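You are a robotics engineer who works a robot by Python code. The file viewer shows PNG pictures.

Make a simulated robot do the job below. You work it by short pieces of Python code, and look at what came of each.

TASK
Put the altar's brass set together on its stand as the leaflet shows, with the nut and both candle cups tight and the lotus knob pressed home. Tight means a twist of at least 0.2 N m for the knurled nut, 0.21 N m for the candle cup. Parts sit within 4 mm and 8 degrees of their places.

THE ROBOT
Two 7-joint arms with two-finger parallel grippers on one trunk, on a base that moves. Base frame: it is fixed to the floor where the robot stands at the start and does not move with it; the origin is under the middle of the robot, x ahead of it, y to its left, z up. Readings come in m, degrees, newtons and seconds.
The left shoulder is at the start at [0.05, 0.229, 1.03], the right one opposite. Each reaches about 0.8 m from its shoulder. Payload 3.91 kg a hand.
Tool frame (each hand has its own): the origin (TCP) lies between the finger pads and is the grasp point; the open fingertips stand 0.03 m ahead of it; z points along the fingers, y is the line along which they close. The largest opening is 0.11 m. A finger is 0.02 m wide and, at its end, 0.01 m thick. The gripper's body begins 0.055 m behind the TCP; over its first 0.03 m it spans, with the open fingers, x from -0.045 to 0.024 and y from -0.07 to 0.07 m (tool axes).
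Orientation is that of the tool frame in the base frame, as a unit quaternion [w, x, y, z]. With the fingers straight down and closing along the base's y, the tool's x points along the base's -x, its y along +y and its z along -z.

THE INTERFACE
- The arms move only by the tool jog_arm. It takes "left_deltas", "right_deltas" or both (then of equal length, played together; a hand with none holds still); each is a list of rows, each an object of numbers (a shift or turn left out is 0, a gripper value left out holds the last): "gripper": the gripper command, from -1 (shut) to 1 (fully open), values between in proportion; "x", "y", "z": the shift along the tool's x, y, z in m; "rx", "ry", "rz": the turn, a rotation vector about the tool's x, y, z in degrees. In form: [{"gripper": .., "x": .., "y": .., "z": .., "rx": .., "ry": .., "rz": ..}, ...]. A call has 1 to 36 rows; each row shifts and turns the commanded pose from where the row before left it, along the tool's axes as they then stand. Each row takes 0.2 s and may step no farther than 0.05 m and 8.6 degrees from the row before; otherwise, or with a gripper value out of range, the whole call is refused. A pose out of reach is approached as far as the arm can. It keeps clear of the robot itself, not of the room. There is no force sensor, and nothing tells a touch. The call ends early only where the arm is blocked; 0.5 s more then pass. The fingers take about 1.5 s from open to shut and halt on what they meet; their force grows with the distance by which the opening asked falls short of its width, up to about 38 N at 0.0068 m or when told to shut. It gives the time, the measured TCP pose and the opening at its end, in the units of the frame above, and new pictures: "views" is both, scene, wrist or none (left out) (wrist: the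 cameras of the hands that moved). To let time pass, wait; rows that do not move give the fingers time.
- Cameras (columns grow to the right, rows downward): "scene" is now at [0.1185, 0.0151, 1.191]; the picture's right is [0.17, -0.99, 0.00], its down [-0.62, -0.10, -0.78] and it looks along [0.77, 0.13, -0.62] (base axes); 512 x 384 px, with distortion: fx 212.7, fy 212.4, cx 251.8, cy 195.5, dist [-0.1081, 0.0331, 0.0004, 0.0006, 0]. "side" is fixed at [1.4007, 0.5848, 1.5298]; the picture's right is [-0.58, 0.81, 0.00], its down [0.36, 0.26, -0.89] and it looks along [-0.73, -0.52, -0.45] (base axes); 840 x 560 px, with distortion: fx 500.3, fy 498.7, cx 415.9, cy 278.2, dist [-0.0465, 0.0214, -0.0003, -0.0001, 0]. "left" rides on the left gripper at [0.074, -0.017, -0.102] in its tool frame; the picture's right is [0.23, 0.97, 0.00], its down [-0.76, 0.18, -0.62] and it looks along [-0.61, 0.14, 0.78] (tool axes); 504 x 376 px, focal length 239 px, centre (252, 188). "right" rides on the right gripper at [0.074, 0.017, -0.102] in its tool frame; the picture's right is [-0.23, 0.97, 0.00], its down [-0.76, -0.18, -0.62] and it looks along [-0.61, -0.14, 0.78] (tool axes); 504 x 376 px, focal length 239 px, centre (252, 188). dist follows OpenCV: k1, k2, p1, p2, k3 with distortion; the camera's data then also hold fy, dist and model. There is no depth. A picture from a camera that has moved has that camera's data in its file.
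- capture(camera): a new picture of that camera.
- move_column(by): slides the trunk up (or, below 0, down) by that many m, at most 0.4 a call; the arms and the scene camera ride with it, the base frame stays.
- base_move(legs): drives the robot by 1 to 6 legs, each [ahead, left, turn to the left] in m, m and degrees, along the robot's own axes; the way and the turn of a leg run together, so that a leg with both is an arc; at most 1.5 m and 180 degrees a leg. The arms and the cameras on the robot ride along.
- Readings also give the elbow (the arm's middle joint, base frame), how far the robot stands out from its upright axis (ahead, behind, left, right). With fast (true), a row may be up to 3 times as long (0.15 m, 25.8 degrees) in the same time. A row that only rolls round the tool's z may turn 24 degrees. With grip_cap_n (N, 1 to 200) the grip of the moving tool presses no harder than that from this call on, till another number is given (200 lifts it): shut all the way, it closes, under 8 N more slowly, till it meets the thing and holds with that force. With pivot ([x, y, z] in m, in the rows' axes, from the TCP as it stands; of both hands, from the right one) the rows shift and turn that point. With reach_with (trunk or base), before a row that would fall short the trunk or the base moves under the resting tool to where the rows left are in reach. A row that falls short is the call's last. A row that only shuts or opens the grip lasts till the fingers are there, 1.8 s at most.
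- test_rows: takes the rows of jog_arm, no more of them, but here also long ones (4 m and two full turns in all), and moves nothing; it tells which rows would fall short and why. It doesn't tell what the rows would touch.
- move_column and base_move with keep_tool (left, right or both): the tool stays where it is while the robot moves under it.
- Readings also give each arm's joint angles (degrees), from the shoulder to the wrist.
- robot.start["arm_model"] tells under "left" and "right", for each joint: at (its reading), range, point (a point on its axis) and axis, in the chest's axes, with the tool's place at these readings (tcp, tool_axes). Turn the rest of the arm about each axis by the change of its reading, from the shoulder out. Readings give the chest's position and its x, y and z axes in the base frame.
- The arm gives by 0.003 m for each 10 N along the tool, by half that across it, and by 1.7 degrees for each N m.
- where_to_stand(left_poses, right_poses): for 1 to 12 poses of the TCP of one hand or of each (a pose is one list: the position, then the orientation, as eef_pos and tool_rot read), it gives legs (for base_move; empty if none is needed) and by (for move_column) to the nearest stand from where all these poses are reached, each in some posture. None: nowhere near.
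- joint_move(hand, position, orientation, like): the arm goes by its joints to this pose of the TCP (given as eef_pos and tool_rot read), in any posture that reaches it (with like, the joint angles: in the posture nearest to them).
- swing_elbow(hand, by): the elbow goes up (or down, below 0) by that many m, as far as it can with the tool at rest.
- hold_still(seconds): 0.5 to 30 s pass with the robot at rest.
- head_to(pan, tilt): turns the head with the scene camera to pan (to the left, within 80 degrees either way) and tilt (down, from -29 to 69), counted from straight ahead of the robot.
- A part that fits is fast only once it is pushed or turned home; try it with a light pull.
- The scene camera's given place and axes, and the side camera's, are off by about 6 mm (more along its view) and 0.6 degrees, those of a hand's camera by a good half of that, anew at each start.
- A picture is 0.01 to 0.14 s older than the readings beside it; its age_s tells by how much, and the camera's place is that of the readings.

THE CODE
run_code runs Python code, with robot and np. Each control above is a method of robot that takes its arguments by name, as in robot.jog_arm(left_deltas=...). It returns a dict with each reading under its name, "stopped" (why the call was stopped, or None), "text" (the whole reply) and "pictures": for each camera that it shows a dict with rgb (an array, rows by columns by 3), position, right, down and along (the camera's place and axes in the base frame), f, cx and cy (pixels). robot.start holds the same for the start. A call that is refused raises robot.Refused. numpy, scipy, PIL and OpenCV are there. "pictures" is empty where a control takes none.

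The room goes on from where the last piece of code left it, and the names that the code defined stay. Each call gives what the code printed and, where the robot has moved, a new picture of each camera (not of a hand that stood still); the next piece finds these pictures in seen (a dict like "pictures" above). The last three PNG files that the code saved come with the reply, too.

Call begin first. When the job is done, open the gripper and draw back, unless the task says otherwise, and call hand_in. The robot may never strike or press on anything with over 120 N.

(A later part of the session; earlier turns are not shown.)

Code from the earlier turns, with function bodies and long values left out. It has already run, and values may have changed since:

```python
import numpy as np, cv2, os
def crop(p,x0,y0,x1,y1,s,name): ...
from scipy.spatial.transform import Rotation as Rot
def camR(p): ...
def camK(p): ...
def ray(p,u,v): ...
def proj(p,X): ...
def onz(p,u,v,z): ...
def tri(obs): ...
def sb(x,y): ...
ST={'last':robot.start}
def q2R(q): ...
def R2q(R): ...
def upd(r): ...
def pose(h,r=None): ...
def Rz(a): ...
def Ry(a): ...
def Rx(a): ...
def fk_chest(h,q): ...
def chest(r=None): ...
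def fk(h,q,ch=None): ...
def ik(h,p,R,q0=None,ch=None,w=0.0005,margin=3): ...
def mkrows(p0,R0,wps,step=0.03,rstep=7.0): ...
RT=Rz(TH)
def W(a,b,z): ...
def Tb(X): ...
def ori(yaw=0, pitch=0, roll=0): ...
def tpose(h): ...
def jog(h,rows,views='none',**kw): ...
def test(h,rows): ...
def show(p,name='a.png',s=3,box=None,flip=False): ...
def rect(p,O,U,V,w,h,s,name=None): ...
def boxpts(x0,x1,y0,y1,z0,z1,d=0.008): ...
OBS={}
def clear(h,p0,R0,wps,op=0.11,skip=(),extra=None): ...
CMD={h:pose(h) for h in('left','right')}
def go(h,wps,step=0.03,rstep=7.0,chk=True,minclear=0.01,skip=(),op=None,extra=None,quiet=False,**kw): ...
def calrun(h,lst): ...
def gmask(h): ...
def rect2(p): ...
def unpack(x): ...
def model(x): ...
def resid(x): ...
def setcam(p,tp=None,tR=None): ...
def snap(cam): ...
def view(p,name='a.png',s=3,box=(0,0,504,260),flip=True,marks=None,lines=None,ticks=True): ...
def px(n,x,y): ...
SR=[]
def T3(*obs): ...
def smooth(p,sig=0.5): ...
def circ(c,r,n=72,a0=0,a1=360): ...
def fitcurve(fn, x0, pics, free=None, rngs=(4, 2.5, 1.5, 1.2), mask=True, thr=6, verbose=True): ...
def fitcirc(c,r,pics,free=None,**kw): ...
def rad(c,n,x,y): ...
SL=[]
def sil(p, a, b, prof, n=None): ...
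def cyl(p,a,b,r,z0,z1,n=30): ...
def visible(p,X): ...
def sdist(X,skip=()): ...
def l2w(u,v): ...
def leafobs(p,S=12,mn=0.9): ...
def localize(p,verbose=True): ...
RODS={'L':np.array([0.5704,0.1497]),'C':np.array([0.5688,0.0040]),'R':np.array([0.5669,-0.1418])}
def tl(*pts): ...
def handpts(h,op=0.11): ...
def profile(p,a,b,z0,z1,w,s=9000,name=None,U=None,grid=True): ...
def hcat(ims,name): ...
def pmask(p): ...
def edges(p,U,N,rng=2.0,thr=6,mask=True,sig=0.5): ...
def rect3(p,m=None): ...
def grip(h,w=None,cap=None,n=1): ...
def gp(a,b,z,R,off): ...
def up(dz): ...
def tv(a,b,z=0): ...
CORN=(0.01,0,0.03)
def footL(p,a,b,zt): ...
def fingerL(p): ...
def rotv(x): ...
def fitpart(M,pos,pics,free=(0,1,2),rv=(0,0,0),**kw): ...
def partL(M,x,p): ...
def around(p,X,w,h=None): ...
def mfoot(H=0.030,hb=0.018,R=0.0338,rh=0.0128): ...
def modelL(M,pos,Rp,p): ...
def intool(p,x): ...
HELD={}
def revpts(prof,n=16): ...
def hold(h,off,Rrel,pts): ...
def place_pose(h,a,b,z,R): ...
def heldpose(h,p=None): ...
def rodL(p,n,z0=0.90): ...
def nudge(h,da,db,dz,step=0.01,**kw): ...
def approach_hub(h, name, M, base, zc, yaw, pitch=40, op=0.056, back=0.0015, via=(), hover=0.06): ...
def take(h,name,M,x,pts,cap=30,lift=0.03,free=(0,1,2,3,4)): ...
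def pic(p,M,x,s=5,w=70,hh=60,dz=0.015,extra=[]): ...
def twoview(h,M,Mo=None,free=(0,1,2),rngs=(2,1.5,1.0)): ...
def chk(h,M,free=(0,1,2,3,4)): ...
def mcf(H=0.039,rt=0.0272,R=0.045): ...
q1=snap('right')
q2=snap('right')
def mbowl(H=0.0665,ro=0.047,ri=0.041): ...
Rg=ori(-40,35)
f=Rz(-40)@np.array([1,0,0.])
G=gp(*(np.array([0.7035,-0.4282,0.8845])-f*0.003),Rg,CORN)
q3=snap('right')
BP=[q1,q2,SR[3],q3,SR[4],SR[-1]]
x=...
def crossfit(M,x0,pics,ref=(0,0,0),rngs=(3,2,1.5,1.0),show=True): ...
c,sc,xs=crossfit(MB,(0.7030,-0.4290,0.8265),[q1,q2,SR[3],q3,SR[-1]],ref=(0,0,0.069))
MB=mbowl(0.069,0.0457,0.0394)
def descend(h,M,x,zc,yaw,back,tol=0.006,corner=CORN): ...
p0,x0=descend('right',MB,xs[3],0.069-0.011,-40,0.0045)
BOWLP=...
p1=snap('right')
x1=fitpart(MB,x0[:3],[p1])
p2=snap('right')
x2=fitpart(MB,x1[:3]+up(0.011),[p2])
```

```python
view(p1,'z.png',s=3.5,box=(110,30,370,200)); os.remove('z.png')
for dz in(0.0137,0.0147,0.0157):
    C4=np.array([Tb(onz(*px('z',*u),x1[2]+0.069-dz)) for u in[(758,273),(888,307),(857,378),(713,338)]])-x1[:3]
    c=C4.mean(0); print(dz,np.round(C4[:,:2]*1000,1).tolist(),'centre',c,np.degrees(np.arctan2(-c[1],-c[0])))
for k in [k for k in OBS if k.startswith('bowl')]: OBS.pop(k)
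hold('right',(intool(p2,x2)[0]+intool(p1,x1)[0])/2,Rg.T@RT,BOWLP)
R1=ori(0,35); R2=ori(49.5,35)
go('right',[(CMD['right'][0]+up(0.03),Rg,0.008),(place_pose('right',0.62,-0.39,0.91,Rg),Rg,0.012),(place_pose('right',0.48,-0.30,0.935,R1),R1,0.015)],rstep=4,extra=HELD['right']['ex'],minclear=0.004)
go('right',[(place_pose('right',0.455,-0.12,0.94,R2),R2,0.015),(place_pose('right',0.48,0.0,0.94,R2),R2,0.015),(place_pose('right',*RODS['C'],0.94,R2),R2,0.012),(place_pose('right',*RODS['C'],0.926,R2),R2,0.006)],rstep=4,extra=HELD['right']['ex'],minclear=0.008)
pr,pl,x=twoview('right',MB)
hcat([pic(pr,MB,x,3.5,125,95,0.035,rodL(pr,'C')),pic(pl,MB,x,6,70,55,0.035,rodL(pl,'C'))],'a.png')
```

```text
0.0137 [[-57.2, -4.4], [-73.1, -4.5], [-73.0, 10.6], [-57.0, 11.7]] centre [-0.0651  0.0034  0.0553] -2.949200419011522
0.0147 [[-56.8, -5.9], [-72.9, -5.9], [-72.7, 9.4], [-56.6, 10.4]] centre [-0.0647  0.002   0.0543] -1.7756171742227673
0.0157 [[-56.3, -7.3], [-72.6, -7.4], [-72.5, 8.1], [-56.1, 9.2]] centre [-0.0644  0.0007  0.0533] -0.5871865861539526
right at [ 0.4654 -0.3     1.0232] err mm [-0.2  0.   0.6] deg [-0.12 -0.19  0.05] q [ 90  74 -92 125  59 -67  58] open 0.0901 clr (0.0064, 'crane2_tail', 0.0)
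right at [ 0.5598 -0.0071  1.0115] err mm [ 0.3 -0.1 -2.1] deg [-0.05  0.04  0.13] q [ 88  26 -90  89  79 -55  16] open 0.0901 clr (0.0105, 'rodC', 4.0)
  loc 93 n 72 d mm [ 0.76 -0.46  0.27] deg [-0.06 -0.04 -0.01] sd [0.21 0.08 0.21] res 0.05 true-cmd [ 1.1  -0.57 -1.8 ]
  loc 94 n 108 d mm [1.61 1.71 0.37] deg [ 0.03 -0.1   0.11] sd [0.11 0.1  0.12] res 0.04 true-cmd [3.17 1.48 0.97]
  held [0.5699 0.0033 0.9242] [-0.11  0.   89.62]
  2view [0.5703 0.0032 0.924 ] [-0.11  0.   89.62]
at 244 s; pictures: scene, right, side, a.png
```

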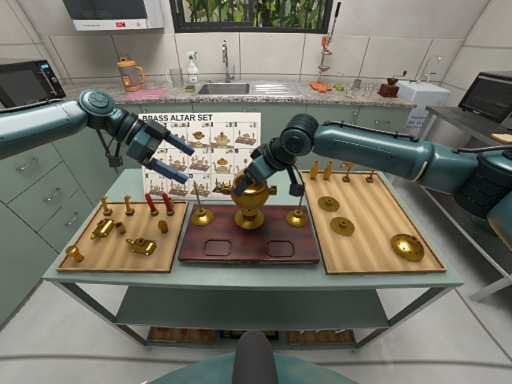

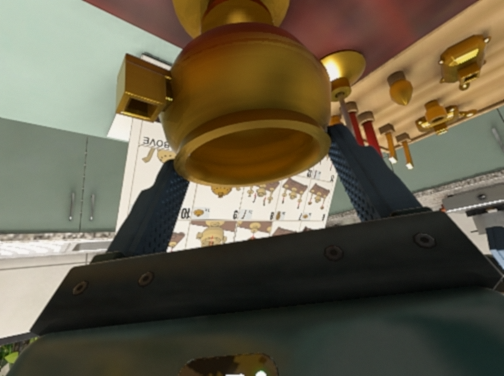

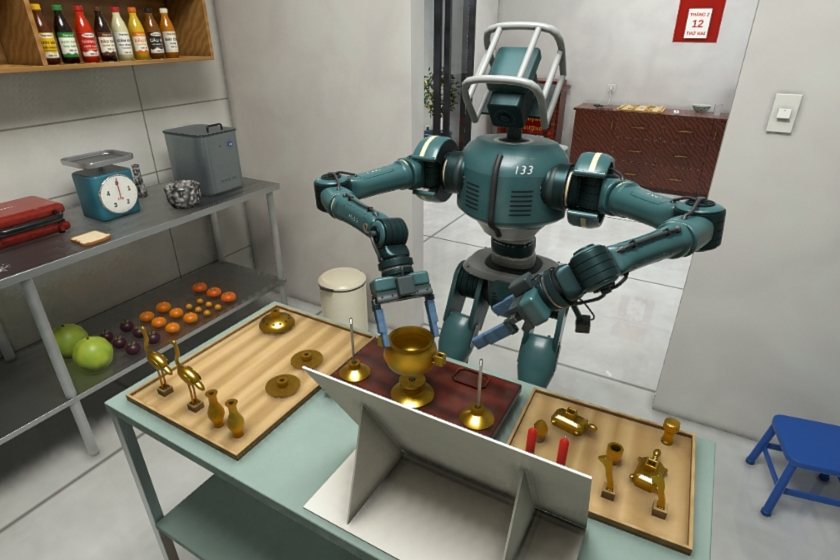

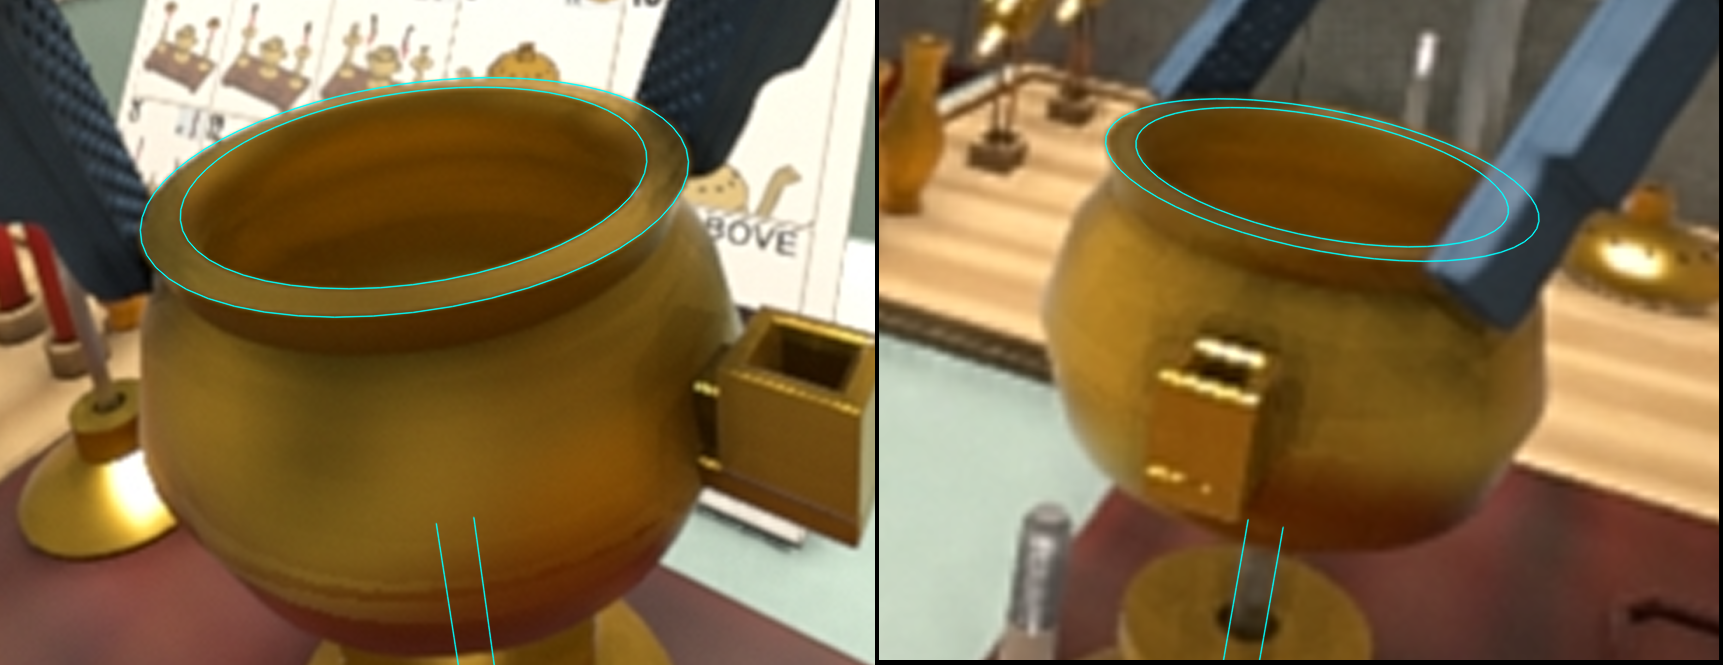

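```python
HELD['right']['off']=intool(pr,x)[0]
nudge('right',-0.0014,0.0008,-0.004)
p,xf,slip,lag=chk('right',MB,free=(0,1,2)); d=RODS['C']-heldpose('right',p)[:2]; print(d*1000)
if np.abs(d).max()>0.0004: nudge('right',d[0],d[1],0)
nudge('right',0,0,-0.012,step=0.002)
p,xf,slip,lag=chk('right',MB); print(lag*1000,heldpose('right',p))
hcat([pic(p,MB,xf,3.5,125,95,0.035,rodL(p,'C'))],'a.png')
```

```text
right at [ 0.5589 -0.0058  1.0086] err mm [ 0.9  0.4 -1. ] deg [-0.15 -0.    0.1 ] q [ 87  26 -90  89  78 -55  17] open 0.0901 clr None
  loc 95 n 69 d mm [ 0.64 -0.16 -0.33] deg [ 0.05  0.01 -0.02] sd [0.2  0.08 0.2 ] res 0.05 true-cmd [ 1.51  0.23 -1.3 ]
  part [0.5696 0.0051 0.9202] rot deg [-0.09  0.   89.58]
  slip mm [ 0.3  0.3 -0.3]
[-0.4777 -0.8001]
right at [ 0.559  -0.0074  1.0086] err mm [ 1.4 -0.3 -1. ] deg [-0.15 -0.    0.1 ] q [ 87  26 -90  90  78 -55  17] open 0.0901 clr None
right at [ 0.5605 -0.0062  0.9955] err mm [ 2.9  0.8 -2.1] deg [-0.05  0.04  0.13] q [ 86  26 -90  89  77 -54  17] open 0.0901 clr None
  loc 96 n 67 d mm [-0.76 -1.01  0.43] deg [ 0.02 -0.    0.01] sd [0.19 0.08 0.2 ] res 0.05 true-cmd [ 2.15 -0.19 -1.64]
  part [0.5685 0.0024 0.9085] rot deg [-0.45  0.24 89.64]
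  slip mm [-0.9 -1.3  0.4]
[ 2.1547 -0.1933 -1.6378] [ 0.5694  0.0037  0.9081 -0.0004  0.0006  1.5645]
at 247 s; pictures: scene, right, side, a.png
```

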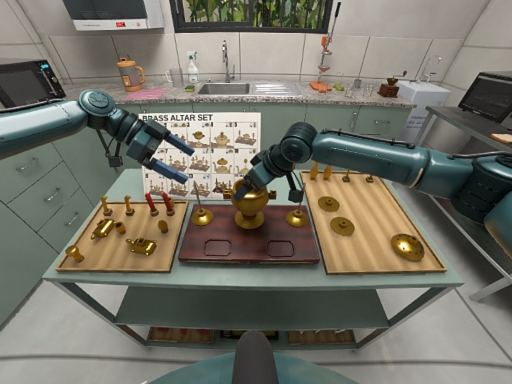

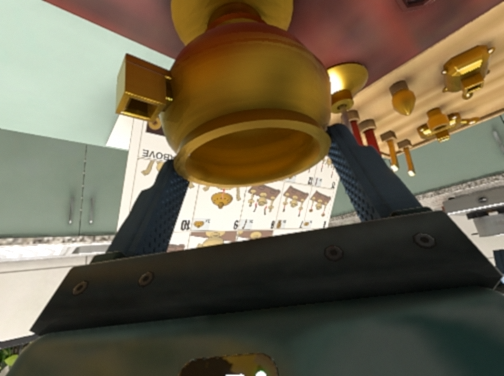

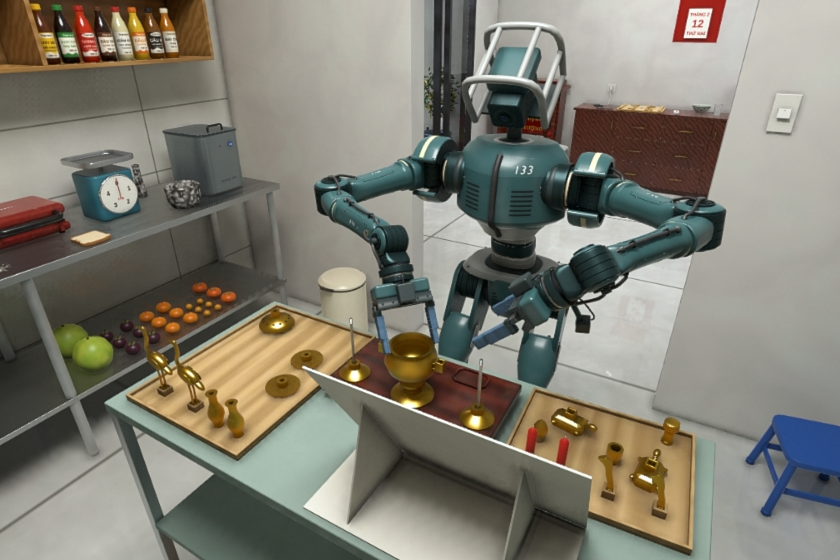

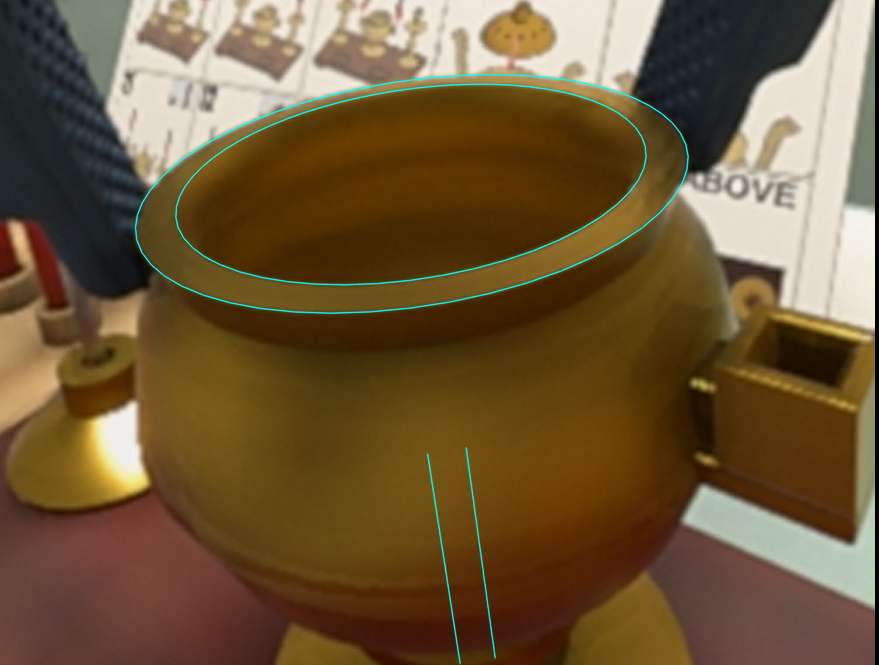

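```python
nudge('right',-0.0003,0.0003,-0.012,step=0.002)
p,xf,slip,lag=chk('right',MB,free=(0,1,2)); print(lag*1000,heldpose('right',p))
nudge('right',0,0,-0.0045,step=0.0015)
p,xf,slip,lag=chk('right',MB,free=(0,1,2)); print(lag*1000,heldpose('right',p))
assert heldpose('right',p)[2]<0.8955
grip('right',0.11)
p=snap('right'); localize(p); xf=fitpart(MB,xf[:3],[p],free=(0,1,2))
nudge('right',0,0,0.05,step=0.01)
OBS['bowlC']=(*RODS['C'],0.047,0.8,0.963); OBS['bowlC_belly']=(*RODS['C'],0.055,0.8,0.94)
for s in(1,-1): OBS['bowlC_e%d'%s]=(0.5688+s*0.0008,0.004+s*0.0645,0.012,0.925,0.948)
go('right',[(W(0.50,-0.10,1.09),ori(40,35)),(W(0.46,-0.30,1.08),ori(10,25))])
go('left',[(W(0.565,0.03,1.05),ori(-20,5))]); pl=snap('left'); localize(pl)
xb=fitpart(MB,xf[:3],[pl])
hcat([view(pl,None,s=4,box=(130,0,400,170),lines=partL(MB,xb,pl)+[circ((*RODS['C'],0.9155),0.0038)])],'a.png')
```

```text
right at [ 0.5585 -0.0068  0.9836] err mm [ 1.2 -0.1 -2. ] deg [-0.14 -0.23 -0.06] q [ 85  26 -91  90  75 -53  17] open 0.0901 clr None
  loc 97 n 63 d mm [-0.71 -0.03  1.13] deg [0.02 0.02 0.09] sd [0.25 0.1  0.22] res 0.06 true-cmd [ 0.53 -0.09 -0.84]
  part [0.567  0.003  0.8974] rot deg [-0.12 -0.21 89.53]
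  slip mm [-0.8 -0.9  0.5]
[ 0.5301 -0.0913 -0.8418] [ 0.5679  0.0039  0.8969 -0.0021 -0.0037  1.5626]
right at [ 0.5572 -0.0075  0.9797] err mm [-0.  -0.7 -1.4] deg [-0.17 -0.24  0.04] q [ 84  26 -91  90  75 -53  18] open 0.09 clr None
  loc 98 n 62 d mm [0.3  0.33 0.54] deg [ 0.09  0.01 -0.03] sd [0.23 0.09 0.2 ] res 0.06 true-cmd [ 0.25 -0.39 -0.83]
  part [0.566  0.0018 0.8934] rot deg [-0.08 -0.24 89.51]
  slip mm [-1.6 -1.9  1. ]
[ 0.2544 -0.3916 -0.8318] [ 0.5676  0.0037  0.8925 -0.0013 -0.0043  1.5623]
right opening 0.1101
  loc 99 n 75 d mm [ 0.87 -0.24  0.42] deg [-0.06  0.04 -0.04] sd [0.22 0.08 0.19] res 0.06 true-cmd [-0.3  -0.23 -0.76]
  part [0.5683 0.004  0.8923] rot deg [0. 0. 0.]
right at [ 0.5567 -0.0061  1.0296] err mm [-0.6  0.6 -1.5] deg [-0.21 -0.14  0.05] q [ 90  26 -90  90  80 -57  17] open 0.1101 clr None
right at [ 0.4612 -0.3009  1.0785] err mm [ 1.2 -0.9 -1.5] deg [0.06 0.02 0.34] q [ 98  71 -86 117  83 -79  37] open 0.1101 clr (0.0383, 'bowlC', 0.0)
left at [0.5653 0.03   1.0517] err mm [ 0.3 -0.   1.7] deg [0.05 0.14 0.03] q [ 114    5 -124   63  125  -72   27] open 0.1101 clr (0.0445, 'rodL', 0.68)
  loc 100 n 137 d mm [1.63 0.4  0.52] deg [-0.    0.04 -0.05] sd [0.12 0.1  0.14] res 0.05 true-cmd [1.89 0.38 2.22]
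  part [0.5679 0.0043 0.8931] rot deg [0. 0. 0.]
at 259 s; pictures: scene, right, left, side, a.png
```

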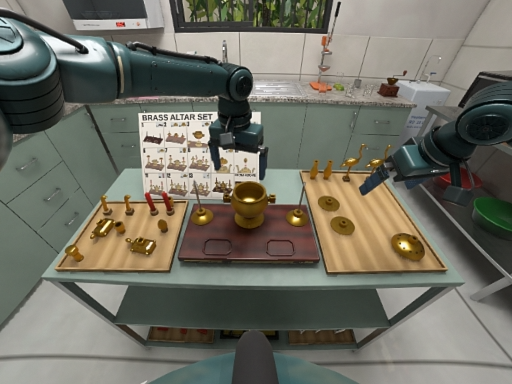

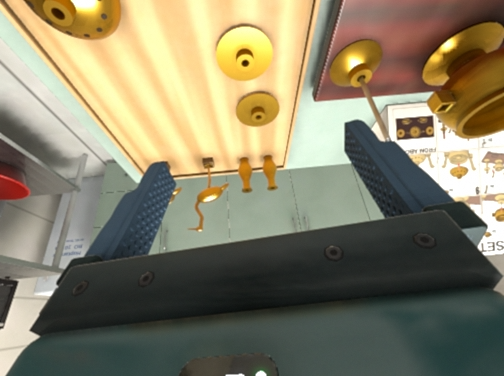

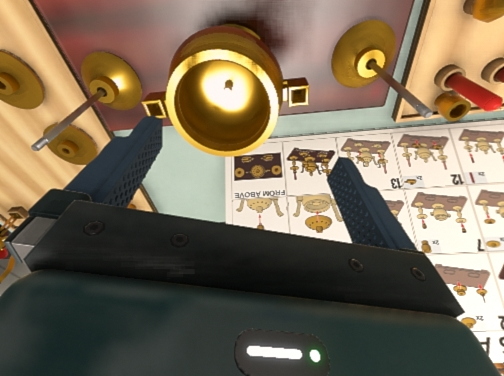

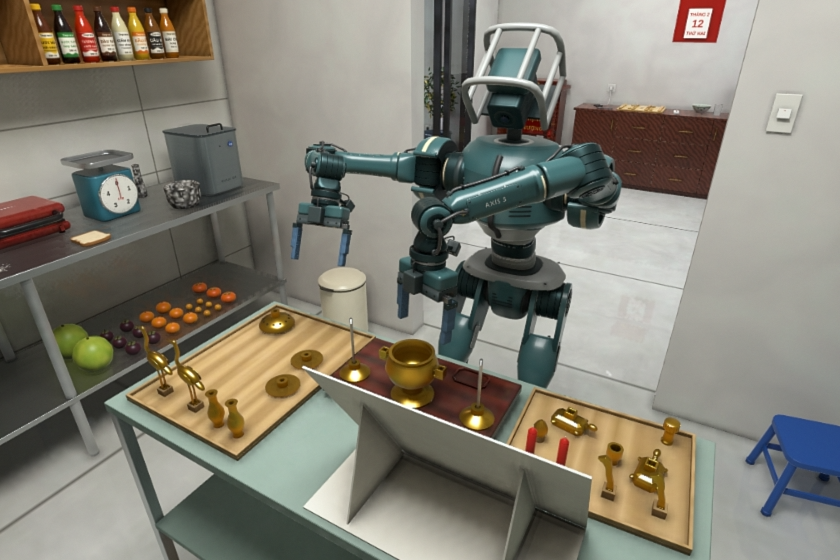

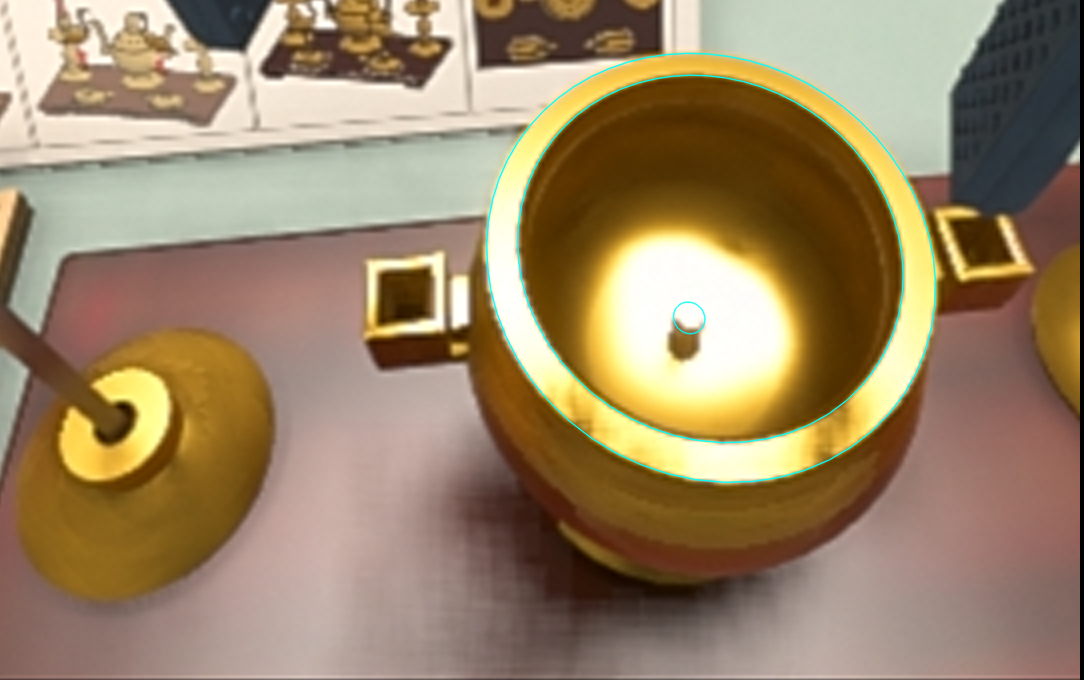

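```python
view(pl,'z.png',s=4,box=(130,0,400,170)); os.remove('z.png')
eL=Tb(onz(*px('z',405,296),0.9463)); eR=Tb(onz(*px('z',982,243),0.9463)); print(eL,eR,np.degrees(np.arctan2(*(eL-eR)[1::-1])))
view(SL[5],'y.png'); view(SL[6],'z.png'); os.remove('y.png'); os.remove('z.png')
nt=T3(px('y',657,508),px('z',651,322)); print(nt)
OBS['nut']=(nt[0][0],nt[0][1],0.017,0.8,nt[0][2]+0.003)
go('left',[(W(0.50,0.28,1.06),ori(0,5)),(W(nt[0][0]-0.03,nt[0][1],0.935),ori(0,38))]); n1=snap('left')
hcat([profile(n1,nt[0][0],nt[0][1],0.815,0.895,0.025,s=8000),profile(SL[6],nt[0][0],nt[0][1],0.815,0.895,0.025,s=8000),profile(n1,0.5294,0.4015,0.815,0.895,0.025,s=8000)],'a.png')
```

```text
[0.5682 0.0682 0.9463] [ 0.5664 -0.0594  0.9463] 89.16311173692365
(array([0.4281, 0.4851, 0.8762]), np.float64(0.2))
left at [0.3973 0.4844 0.9344] err mm [-0.8 -0.7 -0.6] deg [-0.11 -0.21 -0.13] q [ 112  106 -126  116   66  -42   19] open 0.1101 clr (0.0258, 'rodL', 0.22)
at 263 s; pictures: scene, left, side, a.png
```

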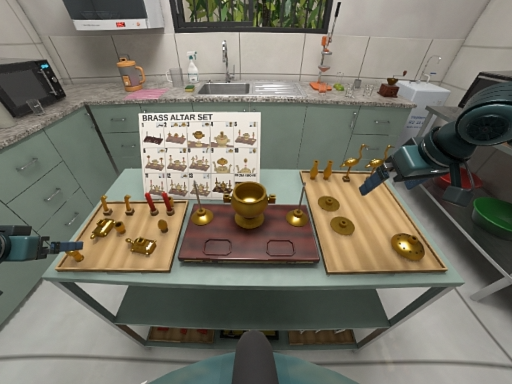

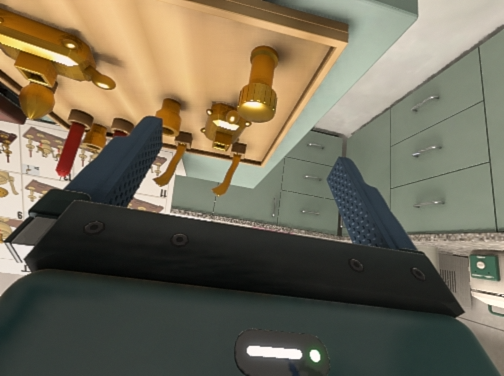

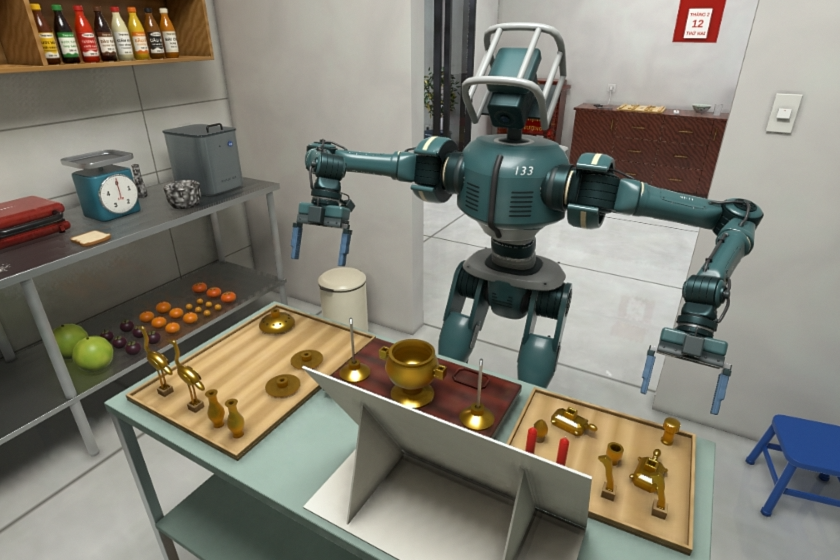

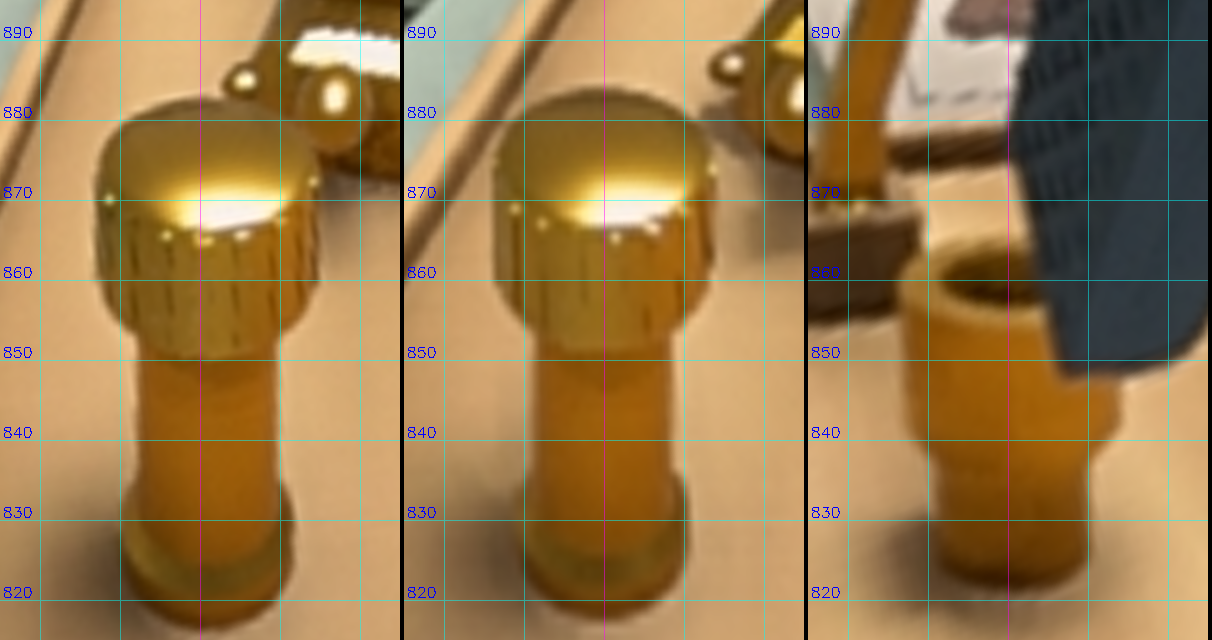

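```python
def mnut(rh=0.0138,rs=0.0087,rf=0.0106,z1=0.0335,z2=0.048): return [('s',[(z1+0.001,rh),(z2-0.001,rh)]),('c',z1,rh,75),('c',0,rf,80),('c',z2,rh,70,180),('s',[(0.008,rs),(0.020,rs)])]
x=fitcurve(lambda x,p:modelL(mnut(*x[3:]),x[:3],np.eye(3),p),[0.4281,0.4848,0.8268,0.0138,0.0087,0.0106,0.0335,0.048],[n1,SL[6]],free=[1,2,3,4,5,6,7],rngs=(3,2,1.2))
MN=mnut(*x[3:])
c,sc,xs=crossfit(MN[:4],x[:3],[n1,SL[6],SL[5]],ref=(0,0,0.035))
NUTP=revpts([(0,0.0106),(0.03,0.0106),(0.034,0.014),(0.05,0.014)])
p0,x0=approach_hub('left','nut',MN[:4],(c[0],c[1],0.8268),0.037,0,pitch=0,op=0.05,back=0.01,hover=0.05)
hcat([pic(n1,MN,xs[0],6,35,55,0.025),pic(p0,MN,x0,6,70,55,0.025,fingerL(p0))],'a.png')
```

```text
fit [0.4281 0.4843 0.8271 0.0139 0.0088 0.0109 0.0345 0.0482] n 239 med px 0.33
  cross [0.4284 0.4851 0.8622] res px [(0.9, 0.7), (-0.3, -0.3), (-0.5, -0.3)] scale [1.    0.991 0.985]
left opening 0.0497
left at [0.4306 0.4876 0.9022] err mm [2.3 2.5 0.4] deg [-0.46 -0.09  0.02] q [ 102   74 -122   87   95  -70   11] open 0.0497 clr (0.0079, 'nut', 2.0)
  part [0.429  0.4862 0.8259] rot deg [0. 0. 0.]
  seen [-1.6 -1.2 -9.3] prior [ 0.  0. -8.]
left at [0.4295 0.4864 0.893 ] err mm [1.9 2.5 0.5] deg [-0.36 -0.21  0.02] q [ 101   74 -122   87   95  -68   12] open 0.0497 clr (0.0066, 'nut', 1.0)
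  part [0.4288 0.4866 0.8266] rot deg [0. 0. 0.]
  corner rel base [-9.2 -0.5 36.4]
at 267 s; pictures: scene, left, side, a.png
```

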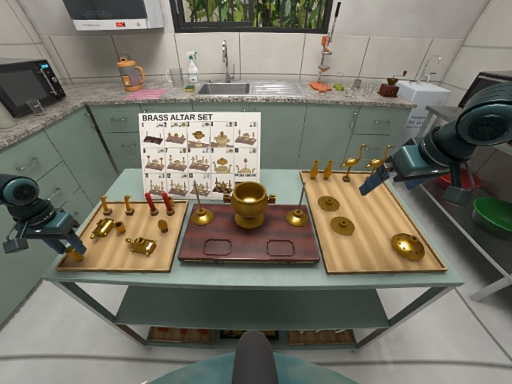

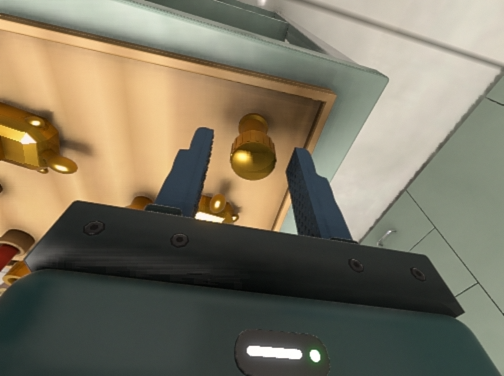

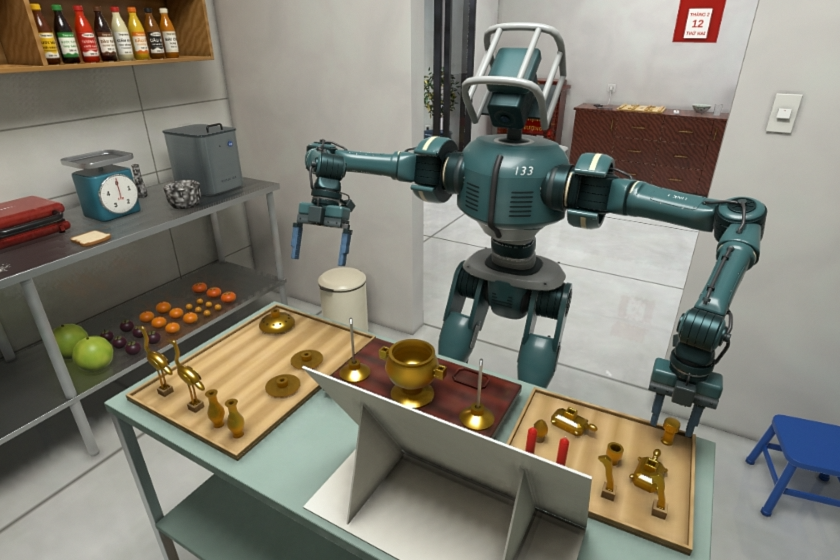

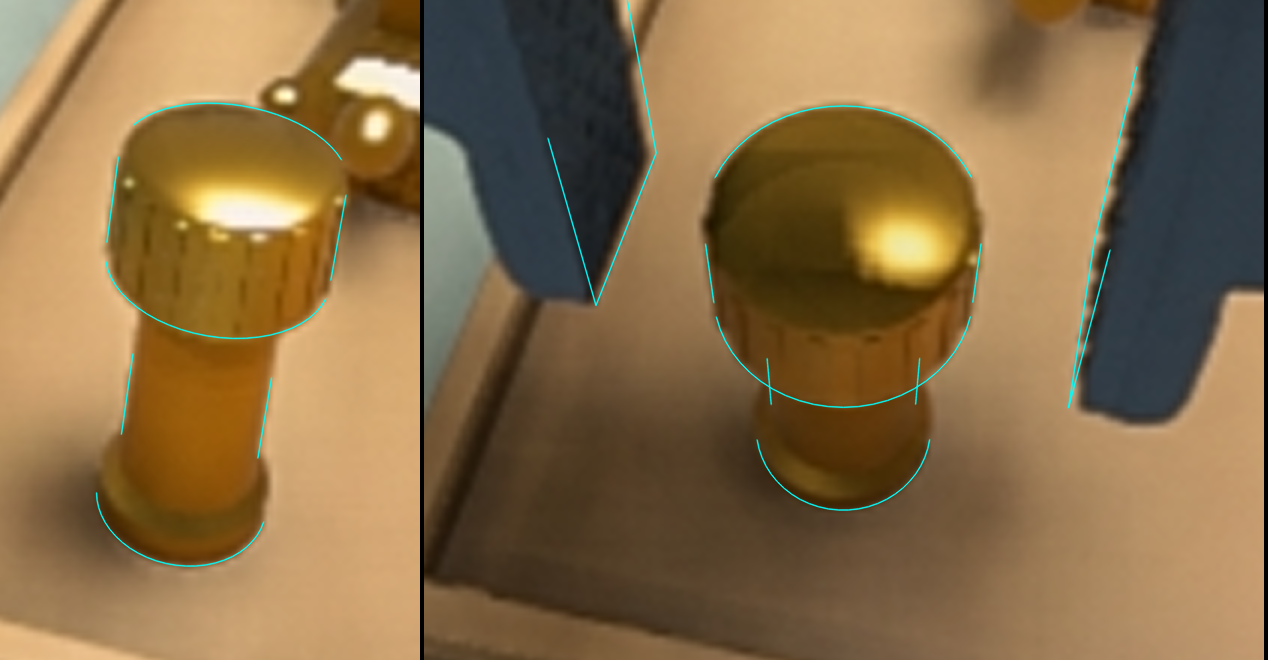

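```python
CMD['left']=(CMD['left'][0]+tv(0.0016,0.0011,0.0003), RT@Rot.from_rotvec(np.radians([-0.2,-0.08,-0.1])).as_matrix()@RT.T@CMD['left'][1])
go('left',[(CMD['left'][0]+tv(-0.0008,0.0005,0),ori(0,0))],minclear=0.002)
p2,x2=take('left','nut',MN[:4],x0,NUTP,cap=25,free=(0,1,2))
R0=ori(0,0)
go('left',[(place_pose('left',0.45,0.42,1.02,R0),R0),(place_pose('left',0.52,0.15,1.02,R0),R0),(place_pose('left',*RODS['C'],1.0,R0),R0),(place_pose('left',*RODS['C'],0.975,R0),R0,0.01)],extra=HELD['left']['ex'])
go('right',[(W(0.53,-0.25,1.08),ori(80,48)),(W(0.55,-0.16,1.06),ori(80,48))])
pa,pb,x=twoview('left',MN[:4],[MN[1],MN[2],('s',[(0.006,0.0088),(0.03,0.0088)])],free=(0,1,2))
print(intool(pa,x)[0])
hcat([pic(pa,MN[:4],x,6,60,55,0.015),pic(pb,MN,x,10,35,33,0.02)],'a.png')
```

```text
left at [0.4282 0.4851 0.8917] err mm [-0.1 -0.4 -1.1] deg [ 0.1  -0.35  0.02] q [ 101   74 -122   88   94  -68   12] open 0.0497 clr (0.0076, 'nut', 1.0)
left opening 0.0257
left at [0.4277 0.485  0.9217] err mm [-0.6 -0.4 -1.1] deg [ 0.1  -0.24  0.02] q [ 104   76 -120   90   93  -74   12] open 0.0257 clr None
  part [0.4284 0.4852 0.8551] rot deg [0. 0. 0.]
  off [-0.0004  0.      0.0666]
left at [0.5679 0.0018 1.0426] err mm [-0.4 -2.2  1. ] deg [ 0.1  -0.35  0.02] q [ 103    0 -106   51  110  -86   48] open 0.0257 clr (0.012, 'bowlC', 4.0)
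right at [ 0.5497 -0.1595  1.0572] err mm [-0.3  0.5 -2.8] deg [-0.13  0.23  0.14] q [ 86  49 -82  83 124 -63 -54] open 0.1101 clr (0.0529, 'rodR', 2.0)
  loc 105 n 58 d mm [ 0.75  0.33 -0.68] deg [ 0.05 -0.03 -0.07] sd [0.27 0.12 0.28] res 0.03 true-cmd [ 0.21 -1.94  0.18]
  loc 106 n 177 d mm [ 0.29 -1.09  0.34] deg [-0.08  0.05 -0.03] sd [0.14 0.1  0.15] res 0.07 true-cmd [ 0.04 -0.56 -2.46]
  held [0.5695 0.0022 0.9752] [ 0.14 -0.39 -0.05]
  2view [0.5693 0.0021 0.9759] [ 0.14 -0.39 -0.05]
[-0.0003 -0.0001  0.0659]
at 279 s; pictures: scene, right, left, side, a.png
```

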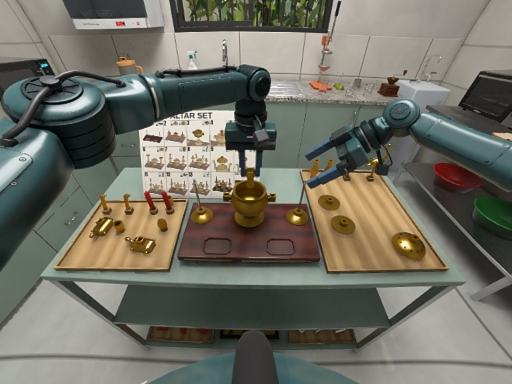

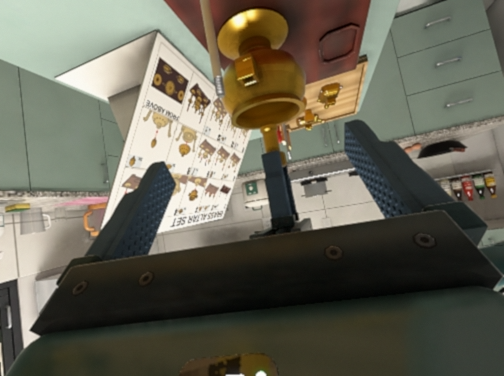

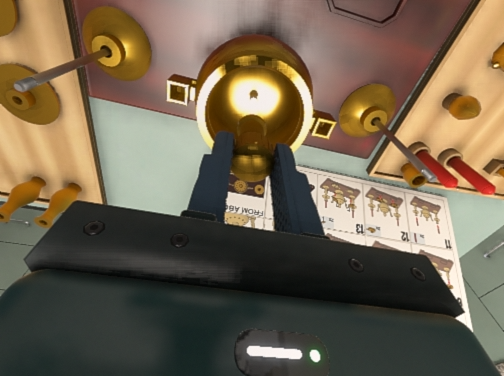

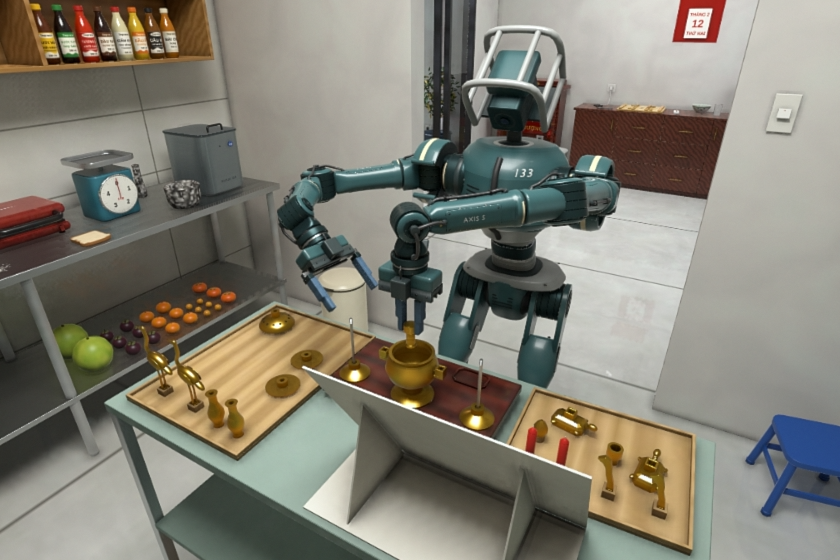

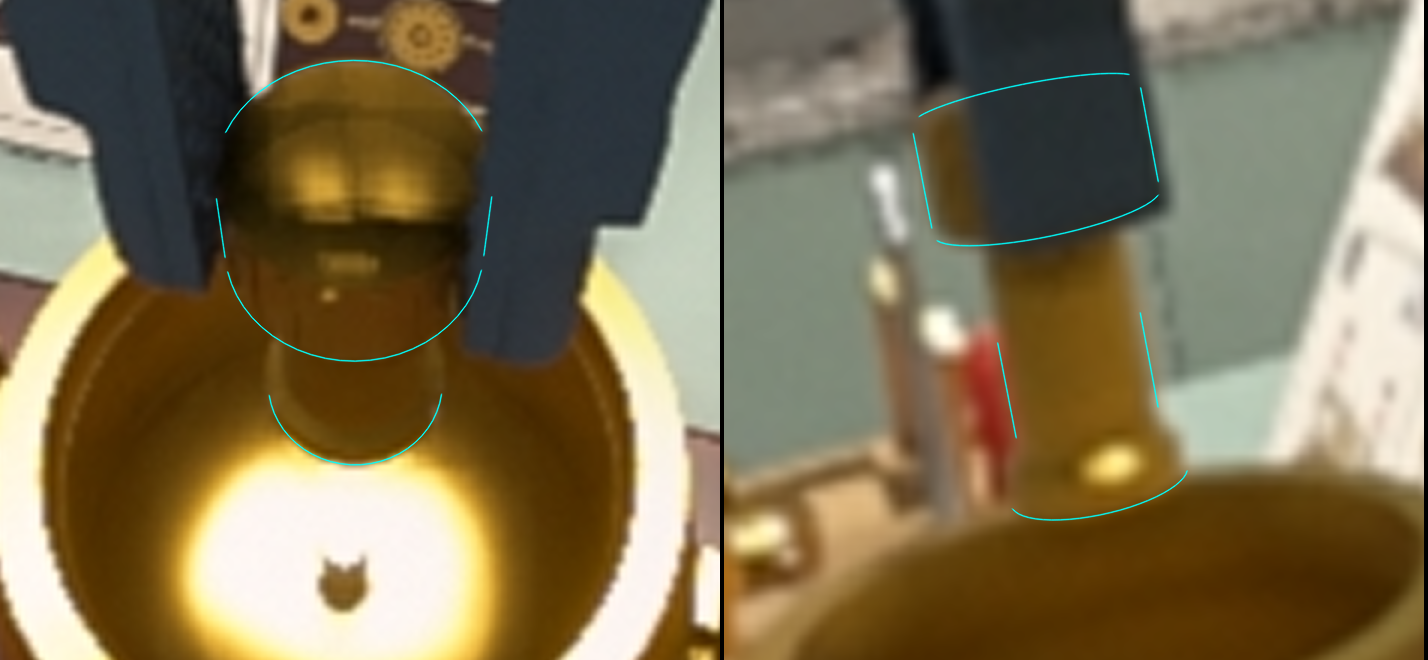

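```python
HELD['left']['off']=np.array([-0.0003,-0.0001,0.066]); HELD['left']['R']=R0.T@RT
def state(h,verbose=True):
    p=snap(h); localize(p,False); x=heldpose(h,p); lag=RT.T@(p['T'][0]-p['cmd'][0]); dr=np.degrees(Rot.from_matrix(RT.T@p['T'][1]@p['cmd'][1].T@RT).as_rotvec())
    if verbose: print('  held',x[:3],'lag',np.round(lag*1000,1),'rot lag',np.round(dr,2),'loc',p.get('loc'))
    return p,x,lag,dr
nudge('left',-0.0005,0.0015,-0.056,step=0.008)
for i in range(2):
    p,x,lag,dr=state('left'); d=RODS['C']-x[:2]
    if np.abs(d).max()<0.0004: break
    nudge('left',d[0],d[1],0,quiet=True)
lag0=lag[2]
for i in range(14):
    nudge('left',0,0,-0.0015,step=0.0015,quiet=True); p,x,lag,dr=state('left')
    if lag[2]-lag0>0.0014: break
xf=fitpart(MN[:4],x[:3],[p])
hcat([pic(p,MN[:4],x,6,70,60,0.02)],'a.png')
```

```text
left at [0.5694 0.0057 0.9845] err mm [ 1.5  0.2 -1.1] deg [ 0.1  -0.35  0.02] q [  98    1 -107   52  106  -81   49] open 0.0257 clr None
  held [0.5702 0.0049 0.9195] lag [ 1.6 -0.7 -0.1] rot lag [ 0.17 -0.37  0.01] loc 17
  held [0.568  0.0049 0.9194] lag [ 0.8  0.2 -0.2] rot lag [ 0.15 -0.4  -0.03] loc 10
  held [0.5685 0.0035 0.9174] lag [ 0.5 -0.3 -0.8] rot lag [ 0.15 -0.36  0.02] loc 13
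  held [0.5686 0.0034 0.9174] lag [ 0.6 -0.4  0.7] rot lag [ 0.16 -0.37  0.02] loc 13
  held [0.5684 0.0034 0.915 ] lag [ 0.4 -0.3 -0.1] rot lag [ 0.13 -0.39 -0.01] loc 12
  held [0.5687 0.0034 0.9134] lag [ 0.6 -0.4 -0.2] rot lag [ 0.15 -0.39  0.  ] loc 12
  held [0.5687 0.0034 0.9134] lag [ 0.6 -0.4  1.3] rot lag [ 0.16 -0.39  0.  ] loc 12
  part [0.5683 0.0032 0.9139] rot deg [0. 0. 0.]
at 285 s; pictures: scene, left, side, a.png
```

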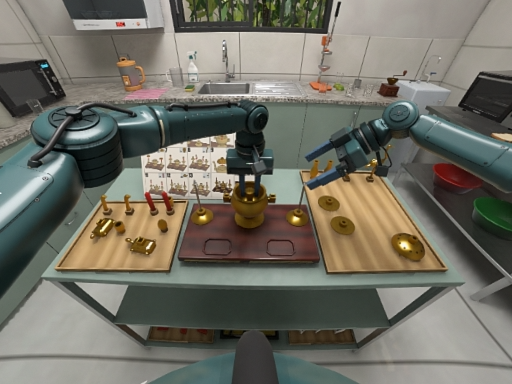

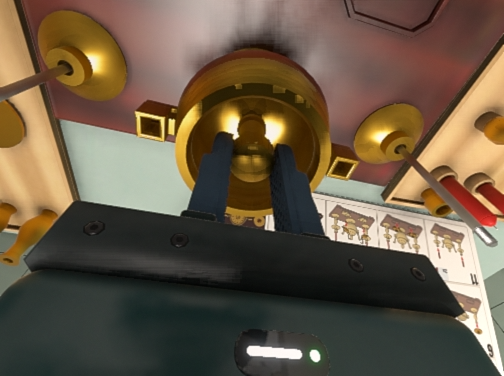

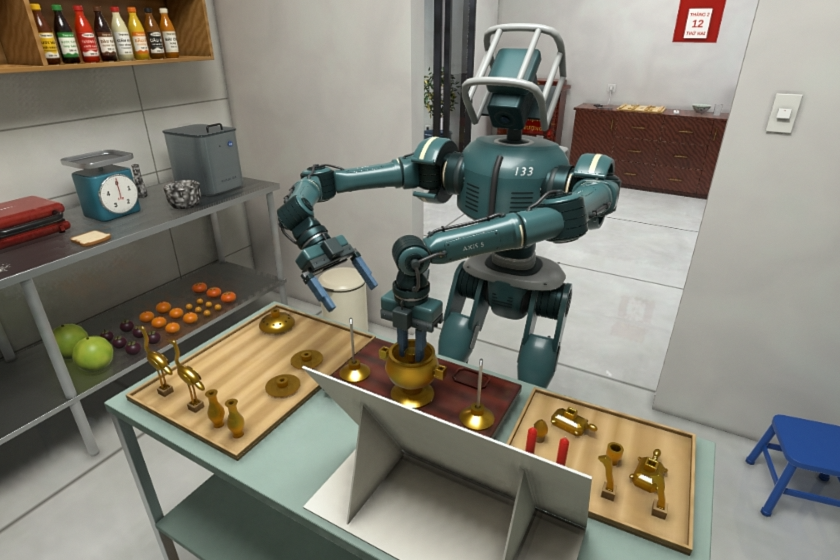

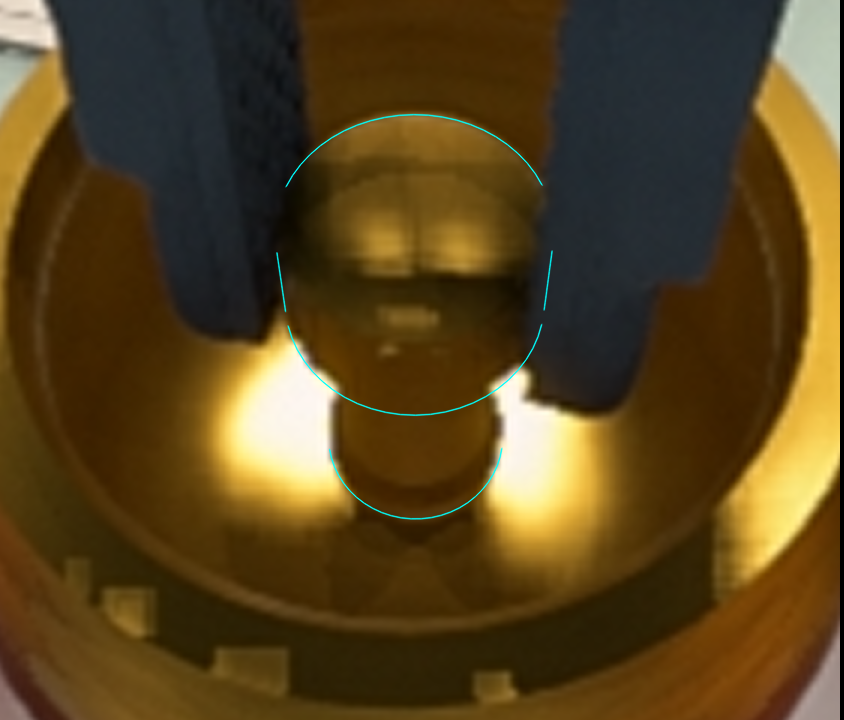

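```python
for i in range(12):
    nudge('left',0,0,-0.0015,step=0.0015,quiet=True); p,x,lag,dr=state('left')
    if lag[2]>0.0024: break
xf=fitpart(MN[:4],x[:3],[p]); print(ST['last']['left_joint angles'])
```

```text
held [0.5689 0.0034 0.9108] lag [ 0.9 -0.4  0.2] rot lag [ 0.16 -0.37  0.  ] loc 11
  held [0.5691 0.0035 0.909 ] lag [ 1.1 -0.3 -0.1] rot lag [ 0.17 -0.38  0.01] loc 10
  held [0.5689 0.0035 0.9078] lag [ 0.8 -0.3  0.2] rot lag [ 0.13 -0.39 -0.03] loc 8
  held [0.5687 0.0033 0.9067] lag [ 0.7 -0.4  0.6] rot lag [ 0.1  -0.38 -0.04] loc 9
  held [0.5675 0.0056 0.9053] lag [-0.2  2.   0.7] rot lag [-0.01 -0.11  0.14] loc None
  held [0.5681 0.0041 0.9038] lag [0.4 0.3 0.7] rot lag [ 0.11 -0.12  0.14] loc None
  held [0.5681 0.0041 0.9038] lag [0.4 0.3 2.2] rot lag [ 0.11 -0.12  0.14] loc None
  held [0.5681 0.0041 0.9038] lag [0.4 0.3 3.7] rot lag [ 0.11 -0.12  0.14] loc None
  part [0.5675 0.004  0.9047] rot deg [0. 0. 0.]
[95.8, 1.1, -107.4, 52.5, 105.1, -79.9, 49.2]
at 289 s; pictures: scene, left, side
```

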